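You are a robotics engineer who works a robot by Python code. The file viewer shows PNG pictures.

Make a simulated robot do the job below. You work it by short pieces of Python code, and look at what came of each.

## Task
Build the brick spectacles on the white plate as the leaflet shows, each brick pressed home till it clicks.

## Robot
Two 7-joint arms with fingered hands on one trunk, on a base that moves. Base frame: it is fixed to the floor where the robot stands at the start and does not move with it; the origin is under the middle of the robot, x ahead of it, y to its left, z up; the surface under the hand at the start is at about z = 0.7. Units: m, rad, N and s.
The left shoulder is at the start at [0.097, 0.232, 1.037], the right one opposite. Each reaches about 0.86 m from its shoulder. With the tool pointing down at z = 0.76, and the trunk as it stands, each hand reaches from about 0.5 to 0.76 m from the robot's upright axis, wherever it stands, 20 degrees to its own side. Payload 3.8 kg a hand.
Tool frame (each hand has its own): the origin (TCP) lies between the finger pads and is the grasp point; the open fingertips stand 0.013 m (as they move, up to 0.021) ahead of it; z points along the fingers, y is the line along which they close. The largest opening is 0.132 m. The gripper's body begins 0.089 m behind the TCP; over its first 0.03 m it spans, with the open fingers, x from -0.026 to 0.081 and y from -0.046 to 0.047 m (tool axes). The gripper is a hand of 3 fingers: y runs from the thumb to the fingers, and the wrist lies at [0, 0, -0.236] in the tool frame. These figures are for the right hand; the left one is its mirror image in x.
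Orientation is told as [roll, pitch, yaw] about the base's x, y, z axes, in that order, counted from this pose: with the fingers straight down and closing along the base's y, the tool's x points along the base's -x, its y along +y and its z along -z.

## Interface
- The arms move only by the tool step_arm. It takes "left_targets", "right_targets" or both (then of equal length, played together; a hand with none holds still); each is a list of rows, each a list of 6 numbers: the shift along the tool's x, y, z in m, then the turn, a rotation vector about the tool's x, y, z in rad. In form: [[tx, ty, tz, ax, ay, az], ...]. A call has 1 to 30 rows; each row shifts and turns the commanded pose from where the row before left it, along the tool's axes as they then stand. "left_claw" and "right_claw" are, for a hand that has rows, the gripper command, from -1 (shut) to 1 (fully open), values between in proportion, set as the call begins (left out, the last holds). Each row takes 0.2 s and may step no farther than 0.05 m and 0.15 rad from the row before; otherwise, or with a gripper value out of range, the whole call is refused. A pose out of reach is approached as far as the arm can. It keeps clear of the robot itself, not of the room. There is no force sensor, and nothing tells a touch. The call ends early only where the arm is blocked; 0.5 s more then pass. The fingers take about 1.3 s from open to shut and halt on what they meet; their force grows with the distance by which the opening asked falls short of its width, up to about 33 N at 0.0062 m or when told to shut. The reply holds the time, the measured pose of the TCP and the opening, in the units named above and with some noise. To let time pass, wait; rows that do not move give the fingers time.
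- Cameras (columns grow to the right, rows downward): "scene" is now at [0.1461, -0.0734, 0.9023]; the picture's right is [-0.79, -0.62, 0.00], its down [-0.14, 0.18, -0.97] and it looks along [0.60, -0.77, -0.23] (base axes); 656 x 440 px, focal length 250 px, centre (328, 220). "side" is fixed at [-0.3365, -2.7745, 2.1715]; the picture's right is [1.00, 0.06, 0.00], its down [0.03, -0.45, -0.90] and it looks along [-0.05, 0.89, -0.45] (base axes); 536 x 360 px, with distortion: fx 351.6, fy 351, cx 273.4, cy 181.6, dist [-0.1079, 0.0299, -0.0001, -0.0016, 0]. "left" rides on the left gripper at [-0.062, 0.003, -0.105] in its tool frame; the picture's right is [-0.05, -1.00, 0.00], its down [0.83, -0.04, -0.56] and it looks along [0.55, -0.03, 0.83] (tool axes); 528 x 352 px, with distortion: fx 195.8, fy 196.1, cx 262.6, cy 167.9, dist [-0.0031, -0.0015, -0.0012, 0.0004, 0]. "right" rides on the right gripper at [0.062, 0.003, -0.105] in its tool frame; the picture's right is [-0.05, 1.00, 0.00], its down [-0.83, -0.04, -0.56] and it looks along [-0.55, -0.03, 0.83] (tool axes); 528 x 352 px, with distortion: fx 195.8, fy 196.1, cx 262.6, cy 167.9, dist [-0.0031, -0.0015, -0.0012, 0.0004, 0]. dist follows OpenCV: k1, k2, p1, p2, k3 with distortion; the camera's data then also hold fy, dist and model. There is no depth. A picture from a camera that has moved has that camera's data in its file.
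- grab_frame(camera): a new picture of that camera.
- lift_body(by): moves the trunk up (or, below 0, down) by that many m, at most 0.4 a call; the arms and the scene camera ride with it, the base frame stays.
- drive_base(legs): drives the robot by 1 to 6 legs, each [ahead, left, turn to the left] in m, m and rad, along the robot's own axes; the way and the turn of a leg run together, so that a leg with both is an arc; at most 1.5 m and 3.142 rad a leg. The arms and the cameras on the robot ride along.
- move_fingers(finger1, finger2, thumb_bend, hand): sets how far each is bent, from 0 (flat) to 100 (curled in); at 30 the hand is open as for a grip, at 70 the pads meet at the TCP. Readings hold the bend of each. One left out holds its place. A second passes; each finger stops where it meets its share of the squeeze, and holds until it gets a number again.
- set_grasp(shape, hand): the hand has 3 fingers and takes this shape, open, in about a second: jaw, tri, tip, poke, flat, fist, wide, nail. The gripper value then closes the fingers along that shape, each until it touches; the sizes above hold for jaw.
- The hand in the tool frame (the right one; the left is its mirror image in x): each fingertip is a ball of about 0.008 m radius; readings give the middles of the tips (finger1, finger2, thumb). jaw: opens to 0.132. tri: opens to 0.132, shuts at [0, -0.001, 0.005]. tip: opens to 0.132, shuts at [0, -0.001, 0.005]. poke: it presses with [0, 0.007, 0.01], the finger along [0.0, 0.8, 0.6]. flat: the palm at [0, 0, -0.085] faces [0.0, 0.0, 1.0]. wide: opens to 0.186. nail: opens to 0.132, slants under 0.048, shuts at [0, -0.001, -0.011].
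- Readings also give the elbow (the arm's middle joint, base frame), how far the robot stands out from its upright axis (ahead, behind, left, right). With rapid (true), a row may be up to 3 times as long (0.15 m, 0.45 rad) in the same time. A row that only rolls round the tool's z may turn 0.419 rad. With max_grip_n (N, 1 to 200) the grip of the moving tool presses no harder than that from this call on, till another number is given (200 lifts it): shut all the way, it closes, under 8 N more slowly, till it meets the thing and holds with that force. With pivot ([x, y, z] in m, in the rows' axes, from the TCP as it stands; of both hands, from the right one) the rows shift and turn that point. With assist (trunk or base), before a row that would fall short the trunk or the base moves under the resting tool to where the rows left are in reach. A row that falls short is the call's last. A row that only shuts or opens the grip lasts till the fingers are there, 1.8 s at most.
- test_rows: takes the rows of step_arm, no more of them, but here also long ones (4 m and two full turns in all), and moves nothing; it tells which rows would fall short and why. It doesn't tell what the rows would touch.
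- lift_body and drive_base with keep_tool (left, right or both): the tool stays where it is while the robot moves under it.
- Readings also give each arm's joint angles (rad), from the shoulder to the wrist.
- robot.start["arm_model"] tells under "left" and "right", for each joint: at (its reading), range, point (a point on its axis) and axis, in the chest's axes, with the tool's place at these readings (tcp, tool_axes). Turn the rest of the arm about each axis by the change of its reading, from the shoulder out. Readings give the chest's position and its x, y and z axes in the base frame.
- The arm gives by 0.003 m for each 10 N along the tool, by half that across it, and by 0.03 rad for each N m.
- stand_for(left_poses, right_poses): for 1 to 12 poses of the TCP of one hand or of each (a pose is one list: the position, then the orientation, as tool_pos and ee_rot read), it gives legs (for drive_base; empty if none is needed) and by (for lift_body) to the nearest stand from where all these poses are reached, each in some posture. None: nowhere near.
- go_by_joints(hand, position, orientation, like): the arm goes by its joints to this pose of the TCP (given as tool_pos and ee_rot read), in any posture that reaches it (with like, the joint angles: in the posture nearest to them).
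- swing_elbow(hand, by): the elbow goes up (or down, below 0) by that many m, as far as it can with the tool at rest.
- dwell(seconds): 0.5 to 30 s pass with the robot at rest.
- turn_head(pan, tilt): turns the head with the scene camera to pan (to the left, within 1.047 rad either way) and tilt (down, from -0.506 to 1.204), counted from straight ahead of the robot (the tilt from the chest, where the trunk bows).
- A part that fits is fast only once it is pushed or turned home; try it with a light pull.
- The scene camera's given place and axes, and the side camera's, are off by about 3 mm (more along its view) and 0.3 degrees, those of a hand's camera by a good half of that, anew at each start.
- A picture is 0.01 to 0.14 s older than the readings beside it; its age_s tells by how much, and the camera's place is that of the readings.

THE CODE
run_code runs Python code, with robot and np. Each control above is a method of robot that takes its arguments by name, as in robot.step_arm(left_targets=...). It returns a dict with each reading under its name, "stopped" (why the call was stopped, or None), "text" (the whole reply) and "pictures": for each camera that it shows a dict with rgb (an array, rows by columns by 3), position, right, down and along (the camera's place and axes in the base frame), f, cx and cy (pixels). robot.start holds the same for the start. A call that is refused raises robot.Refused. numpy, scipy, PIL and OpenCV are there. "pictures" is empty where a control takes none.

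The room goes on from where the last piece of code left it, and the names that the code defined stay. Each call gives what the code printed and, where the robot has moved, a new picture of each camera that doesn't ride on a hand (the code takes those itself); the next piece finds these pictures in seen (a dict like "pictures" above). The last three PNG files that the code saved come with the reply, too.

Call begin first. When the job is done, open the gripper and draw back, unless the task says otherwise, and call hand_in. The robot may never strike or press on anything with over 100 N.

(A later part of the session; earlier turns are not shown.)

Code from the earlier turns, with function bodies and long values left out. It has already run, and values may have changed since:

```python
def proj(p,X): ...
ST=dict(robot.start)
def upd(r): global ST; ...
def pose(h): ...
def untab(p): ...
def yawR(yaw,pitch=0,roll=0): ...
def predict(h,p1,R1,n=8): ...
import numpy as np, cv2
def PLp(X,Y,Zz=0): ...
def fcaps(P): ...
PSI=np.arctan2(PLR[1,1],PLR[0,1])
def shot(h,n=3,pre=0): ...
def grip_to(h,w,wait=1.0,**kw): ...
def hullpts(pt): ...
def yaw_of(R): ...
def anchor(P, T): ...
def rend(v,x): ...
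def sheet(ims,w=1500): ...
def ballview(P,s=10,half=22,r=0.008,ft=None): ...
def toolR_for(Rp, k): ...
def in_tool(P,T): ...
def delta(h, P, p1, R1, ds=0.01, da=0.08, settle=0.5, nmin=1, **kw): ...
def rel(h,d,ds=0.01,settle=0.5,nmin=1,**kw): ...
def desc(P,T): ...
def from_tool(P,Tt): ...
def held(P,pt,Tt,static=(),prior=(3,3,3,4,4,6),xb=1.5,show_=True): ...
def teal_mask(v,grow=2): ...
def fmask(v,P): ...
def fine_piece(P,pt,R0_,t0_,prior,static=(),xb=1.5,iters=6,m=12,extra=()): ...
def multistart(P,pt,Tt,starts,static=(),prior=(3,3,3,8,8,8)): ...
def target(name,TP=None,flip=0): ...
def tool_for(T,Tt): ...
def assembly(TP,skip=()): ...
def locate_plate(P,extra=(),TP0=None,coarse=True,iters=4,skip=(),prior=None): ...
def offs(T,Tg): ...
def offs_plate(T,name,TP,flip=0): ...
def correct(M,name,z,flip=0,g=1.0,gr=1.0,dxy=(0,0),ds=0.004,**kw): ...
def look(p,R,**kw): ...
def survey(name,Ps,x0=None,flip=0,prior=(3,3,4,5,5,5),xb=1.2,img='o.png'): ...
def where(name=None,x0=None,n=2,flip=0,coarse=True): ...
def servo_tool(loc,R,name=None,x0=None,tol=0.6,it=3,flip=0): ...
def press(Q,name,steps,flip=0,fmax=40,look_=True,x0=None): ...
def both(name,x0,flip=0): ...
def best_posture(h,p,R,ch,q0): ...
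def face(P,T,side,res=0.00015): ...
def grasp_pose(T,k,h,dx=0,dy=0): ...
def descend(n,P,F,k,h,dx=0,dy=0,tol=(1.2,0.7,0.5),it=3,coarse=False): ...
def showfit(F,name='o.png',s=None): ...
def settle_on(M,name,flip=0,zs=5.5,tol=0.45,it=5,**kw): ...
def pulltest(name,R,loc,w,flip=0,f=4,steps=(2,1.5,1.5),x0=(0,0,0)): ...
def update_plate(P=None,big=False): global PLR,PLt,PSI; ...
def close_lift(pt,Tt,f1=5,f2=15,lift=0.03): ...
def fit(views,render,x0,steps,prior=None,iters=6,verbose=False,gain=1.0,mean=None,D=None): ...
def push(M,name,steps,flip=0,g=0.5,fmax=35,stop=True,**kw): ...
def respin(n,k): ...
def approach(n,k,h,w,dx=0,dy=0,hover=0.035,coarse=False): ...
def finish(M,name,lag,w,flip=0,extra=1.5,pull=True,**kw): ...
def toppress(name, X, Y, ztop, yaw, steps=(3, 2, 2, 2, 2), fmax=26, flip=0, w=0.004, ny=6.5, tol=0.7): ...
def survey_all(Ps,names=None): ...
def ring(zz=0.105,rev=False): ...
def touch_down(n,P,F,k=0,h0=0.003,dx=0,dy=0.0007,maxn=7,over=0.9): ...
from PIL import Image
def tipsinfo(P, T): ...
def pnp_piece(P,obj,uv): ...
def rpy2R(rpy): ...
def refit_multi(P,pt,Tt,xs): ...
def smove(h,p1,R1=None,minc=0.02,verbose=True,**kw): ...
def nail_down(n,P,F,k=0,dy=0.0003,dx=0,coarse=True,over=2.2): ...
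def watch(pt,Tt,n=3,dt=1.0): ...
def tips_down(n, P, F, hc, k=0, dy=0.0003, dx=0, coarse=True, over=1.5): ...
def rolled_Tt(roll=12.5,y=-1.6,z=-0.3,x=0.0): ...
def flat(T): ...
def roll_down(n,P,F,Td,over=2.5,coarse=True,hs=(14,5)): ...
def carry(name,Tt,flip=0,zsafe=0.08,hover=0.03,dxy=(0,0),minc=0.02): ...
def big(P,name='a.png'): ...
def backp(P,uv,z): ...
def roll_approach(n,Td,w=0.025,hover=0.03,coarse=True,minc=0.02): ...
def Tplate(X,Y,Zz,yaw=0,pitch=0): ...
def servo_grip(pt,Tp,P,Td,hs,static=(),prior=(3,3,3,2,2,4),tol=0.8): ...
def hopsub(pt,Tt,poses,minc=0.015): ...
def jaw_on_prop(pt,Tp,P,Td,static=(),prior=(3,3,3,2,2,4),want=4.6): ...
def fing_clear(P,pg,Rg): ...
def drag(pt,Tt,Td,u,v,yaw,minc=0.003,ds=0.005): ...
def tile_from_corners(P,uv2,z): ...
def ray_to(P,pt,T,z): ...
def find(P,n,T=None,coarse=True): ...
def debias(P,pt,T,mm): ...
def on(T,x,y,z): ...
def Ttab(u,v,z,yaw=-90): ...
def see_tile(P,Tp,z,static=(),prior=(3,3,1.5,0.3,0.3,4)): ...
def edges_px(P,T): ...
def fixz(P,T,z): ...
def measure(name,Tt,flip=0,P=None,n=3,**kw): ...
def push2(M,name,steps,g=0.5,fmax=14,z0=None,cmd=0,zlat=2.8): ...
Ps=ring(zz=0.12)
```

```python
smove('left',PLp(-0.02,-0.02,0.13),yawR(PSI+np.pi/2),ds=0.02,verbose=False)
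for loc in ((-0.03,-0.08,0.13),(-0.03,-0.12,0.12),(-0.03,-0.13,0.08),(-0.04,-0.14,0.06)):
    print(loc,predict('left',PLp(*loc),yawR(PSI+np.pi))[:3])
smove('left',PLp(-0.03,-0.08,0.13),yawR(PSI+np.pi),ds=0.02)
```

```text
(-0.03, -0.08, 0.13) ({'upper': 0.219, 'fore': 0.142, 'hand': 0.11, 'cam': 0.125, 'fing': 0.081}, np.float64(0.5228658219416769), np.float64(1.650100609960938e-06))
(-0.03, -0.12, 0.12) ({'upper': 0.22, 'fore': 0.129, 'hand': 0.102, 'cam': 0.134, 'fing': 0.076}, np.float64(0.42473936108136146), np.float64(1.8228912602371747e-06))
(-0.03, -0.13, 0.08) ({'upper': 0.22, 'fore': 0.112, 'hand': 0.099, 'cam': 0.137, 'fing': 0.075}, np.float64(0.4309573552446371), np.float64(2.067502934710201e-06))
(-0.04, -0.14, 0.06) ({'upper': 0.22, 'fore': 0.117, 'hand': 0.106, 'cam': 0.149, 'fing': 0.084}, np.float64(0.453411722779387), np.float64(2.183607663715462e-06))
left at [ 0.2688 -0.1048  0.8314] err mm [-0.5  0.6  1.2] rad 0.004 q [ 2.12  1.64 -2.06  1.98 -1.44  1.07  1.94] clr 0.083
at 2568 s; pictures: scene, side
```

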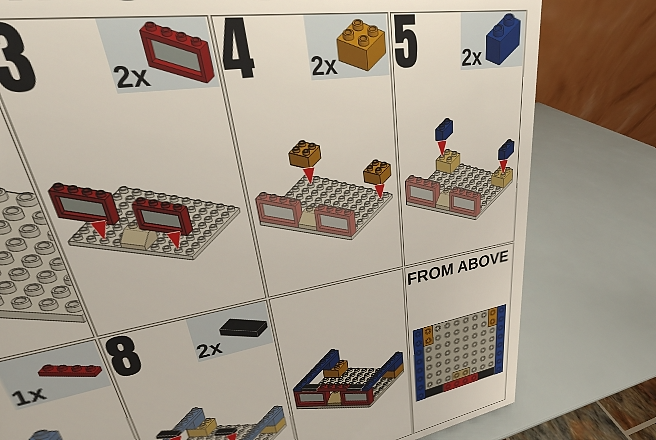

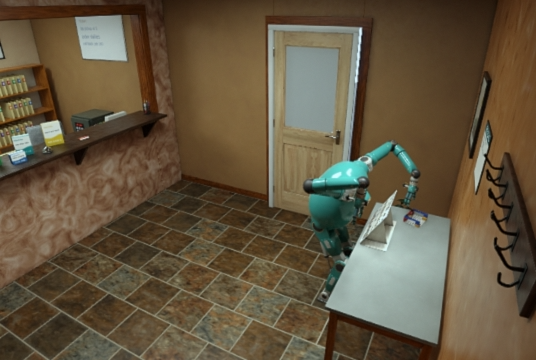

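```python
smove('left',PLp(-0.015,-0.14,0.12),yawR(PSI+np.pi),ds=0.015)
smove('left',PLp(-0.015,-0.14,0.06),yawR(PSI+np.pi),ds=0.01)
P=shot('left',3); big(P,'a.png')
c=proj(P,PLp(0,-0.03,0.025))[0]; x,y=int(c[0]),int(c[1])
Image.fromarray(P['rgb'][max(0,y-65):y+65,x-110:x+110]).resize((1320,780),Image.LANCZOS).save('b.png')
```

```text
left at [ 0.2093 -0.1008  0.8213] err mm [ 1.6 -0.   1.1] rad 0.004 q [ 2.08  1.79 -2.07  2.18 -1.56  1.06  2.02] clr 0.064
left at [ 0.207  -0.1001  0.7602] err mm [-0.2  1.5 -0. ] rad 0.005 q [ 1.93  1.68 -2.1   2.14 -1.7   0.9   2.12] clr 0.064
at 2574 s; pictures: scene, side, a.png, b.png
```

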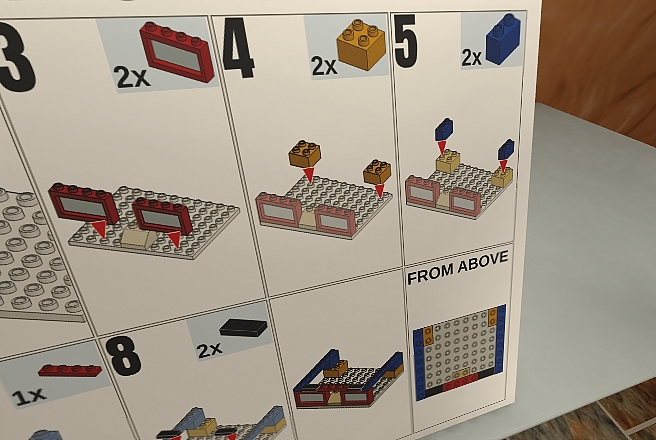

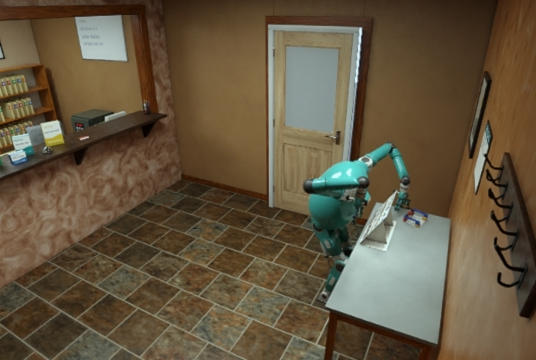

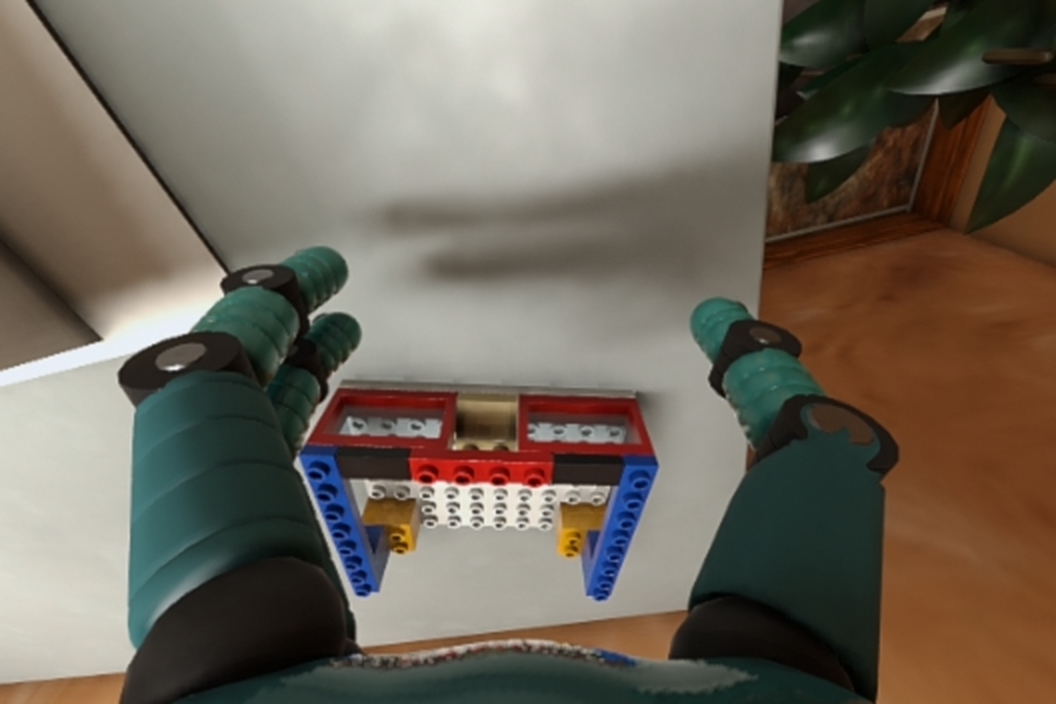

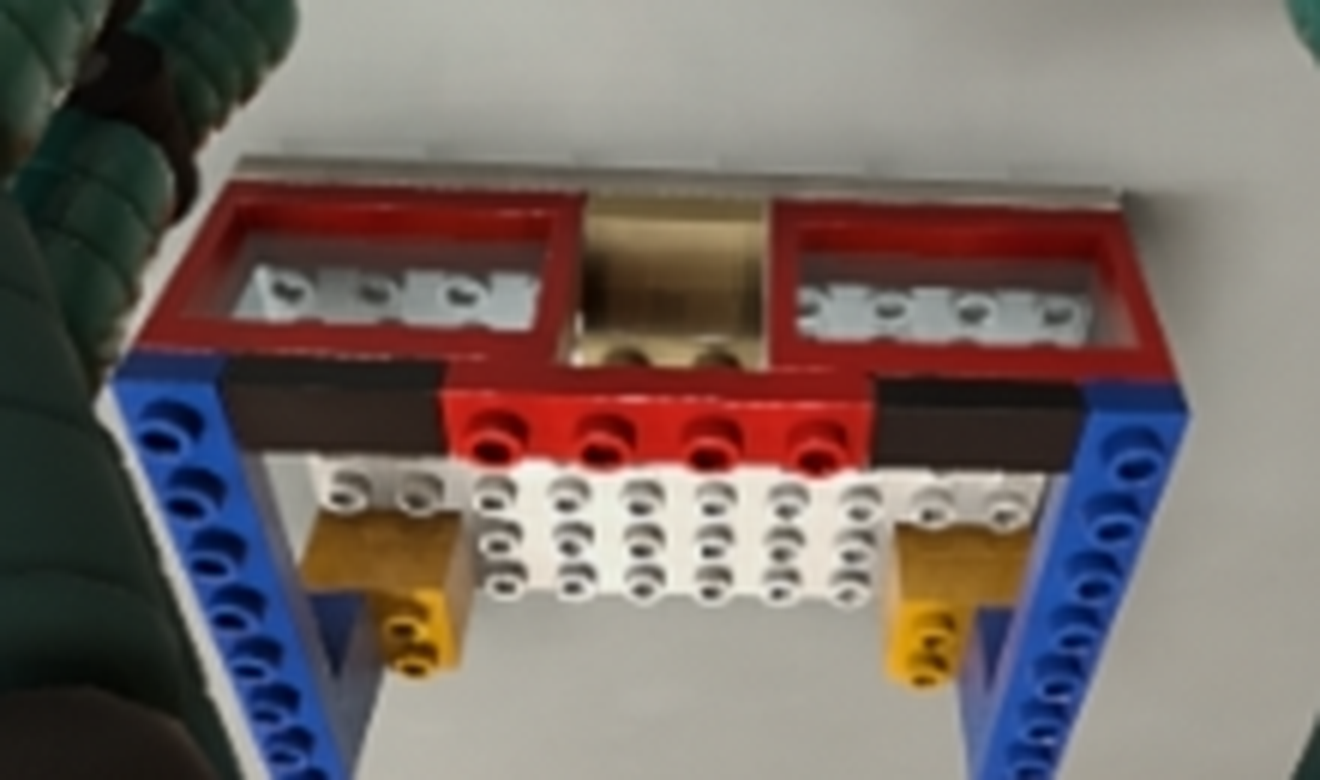

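```python
smove('left',PLp(-0.03,-0.13,0.16),yawR(PSI+np.pi),ds=0.015)
for loc,yaw in (((-0.06,-0.08,0.24),0.75*np.pi),((-0.08,-0.06,0.26),0.6*np.pi)):
    print(predict('left',PLp(*loc),yawR(PSI+yaw))[:3])
smove('left',PLp(-0.06,-0.08,0.24),yawR(PSI+0.75*np.pi),ds=0.015)
r=upd(robot.step_arm(left_targets=[[0]*6]*4,left_claw=1))
upd(robot.dwell(seconds=2))
P=shot('left',2); big(P,'a.png')
print(ST['left_width'],ST['right_width'],untab(pose('left')[0]),untab(pose('right')[0]))
```

```text
left at [ 0.2222 -0.0919  0.8588] err mm [-0.4 -1.7 -1.4] rad 0.01 q [ 2.09  1.82 -1.94  2.14 -1.48  1.2   1.95] clr 0.077
({'upper': 0.24, 'fore': 0.158, 'hand': 0.107, 'cam': 0.143, 'fing': 0.081}, np.float64(0.396225135001127), np.float64(9.988062700483577e-07))
({'upper': 0.238, 'fore': 0.162, 'hand': 0.11, 'cam': 0.149, 'fing': 0.084}, np.float64(0.40952818255200585), np.float64(1.5382947310199544e-06))
left at [ 0.2773 -0.0767  0.941 ] err mm [-1.2  0.3  0.8] rad 0.005 q [ 2.25  1.76 -1.87  1.9  -1.3   1.4   1.01] clr 0.126
0.1312 0.0656 [ 0.2773 -0.0767  0.941 ] [ 0.0347 -0.9301  1.0738]
at 2583 s; pictures: scene, side, a.png
```

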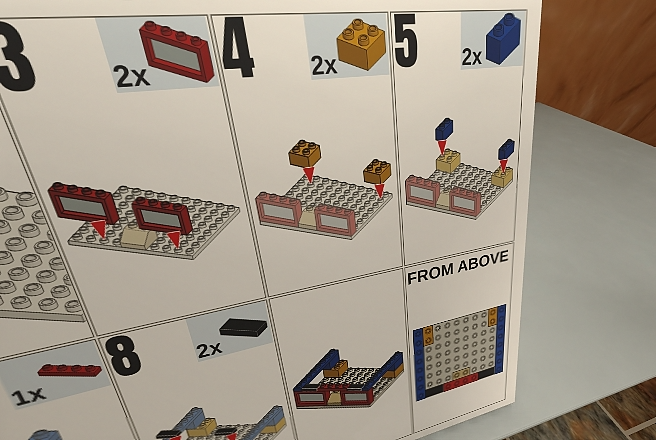

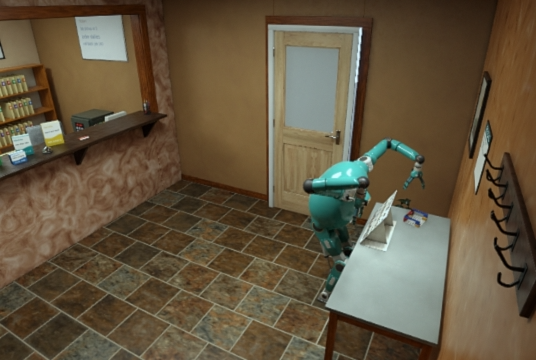

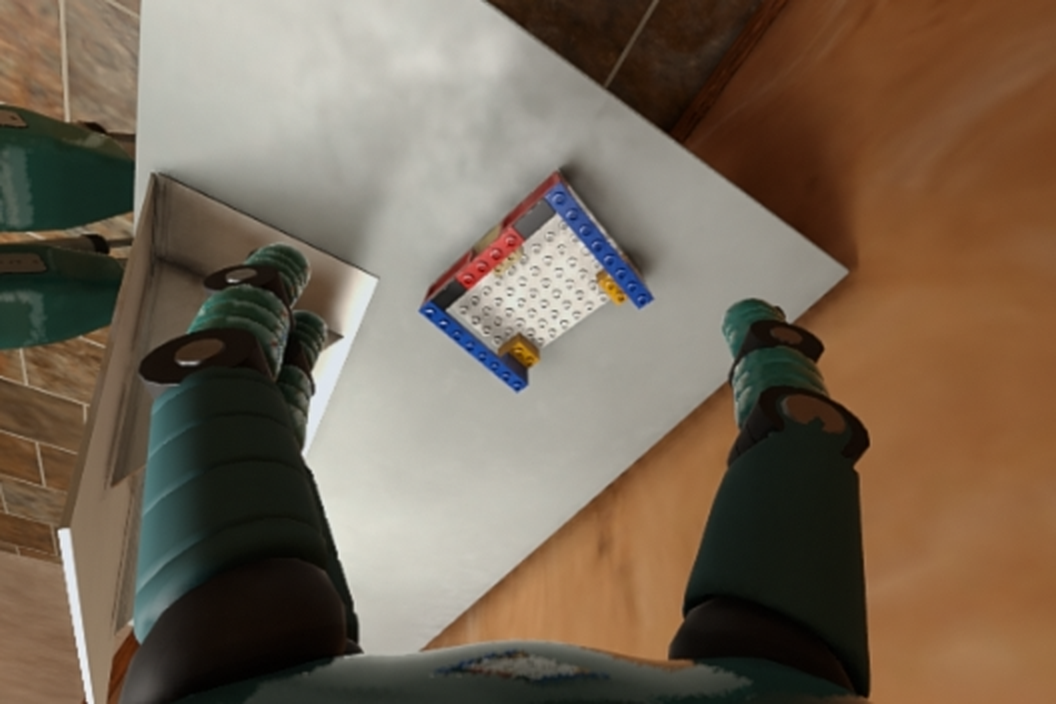

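```python
r=upd(robot.step_arm(right_targets=[[0]*6]*5,right_claw=1))
upd(robot.dwell(seconds=1))
print(ST['left_width'],ST['right_width'],ST['stopped'] if 'stopped' in ST else None)
P=shot('left',2); big(P,'a.png')
```

```text
0.1312 0.1312 None
at 2587 s; pictures: scene, side, a.png
```

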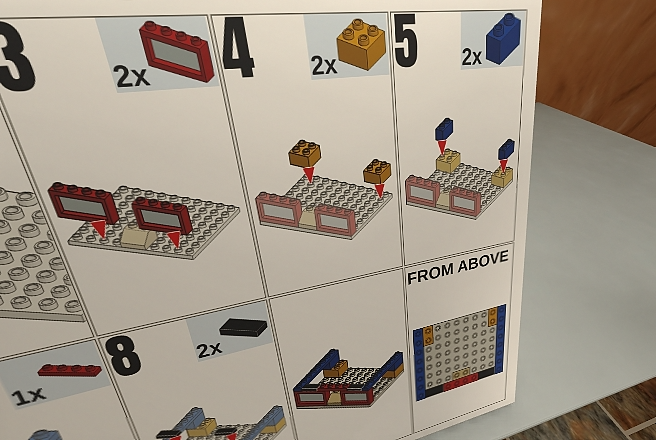

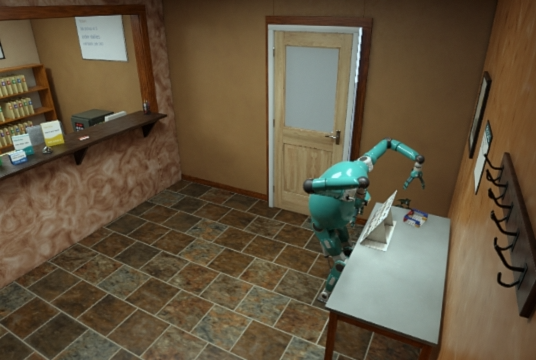

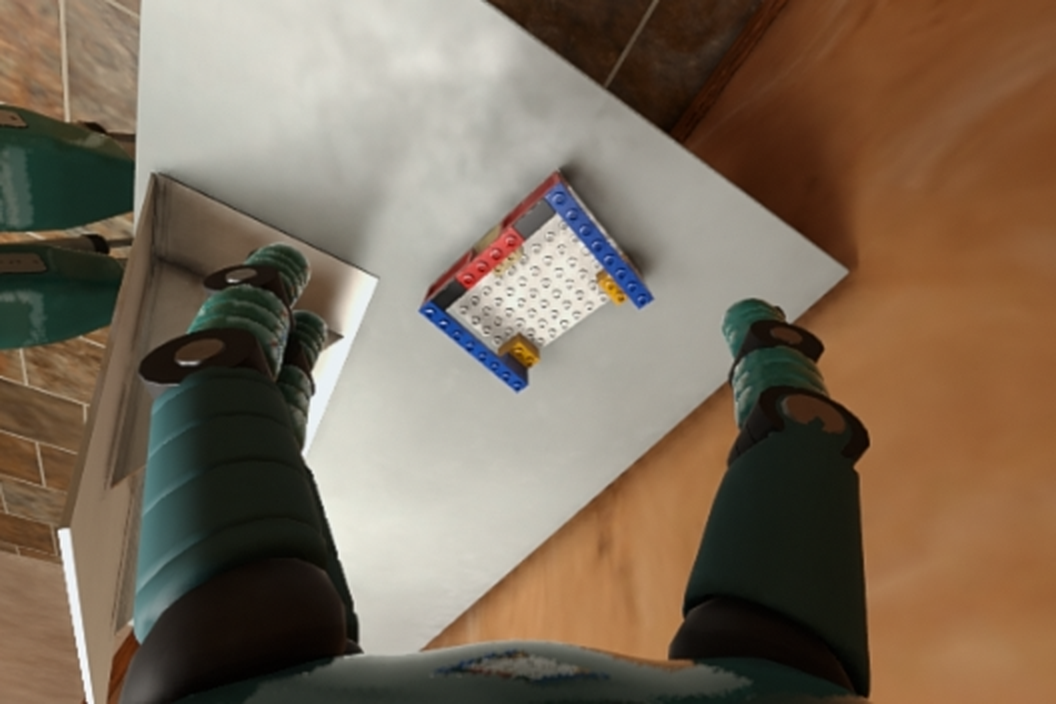

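Request:
hand_in()

```text
Handed in.
```

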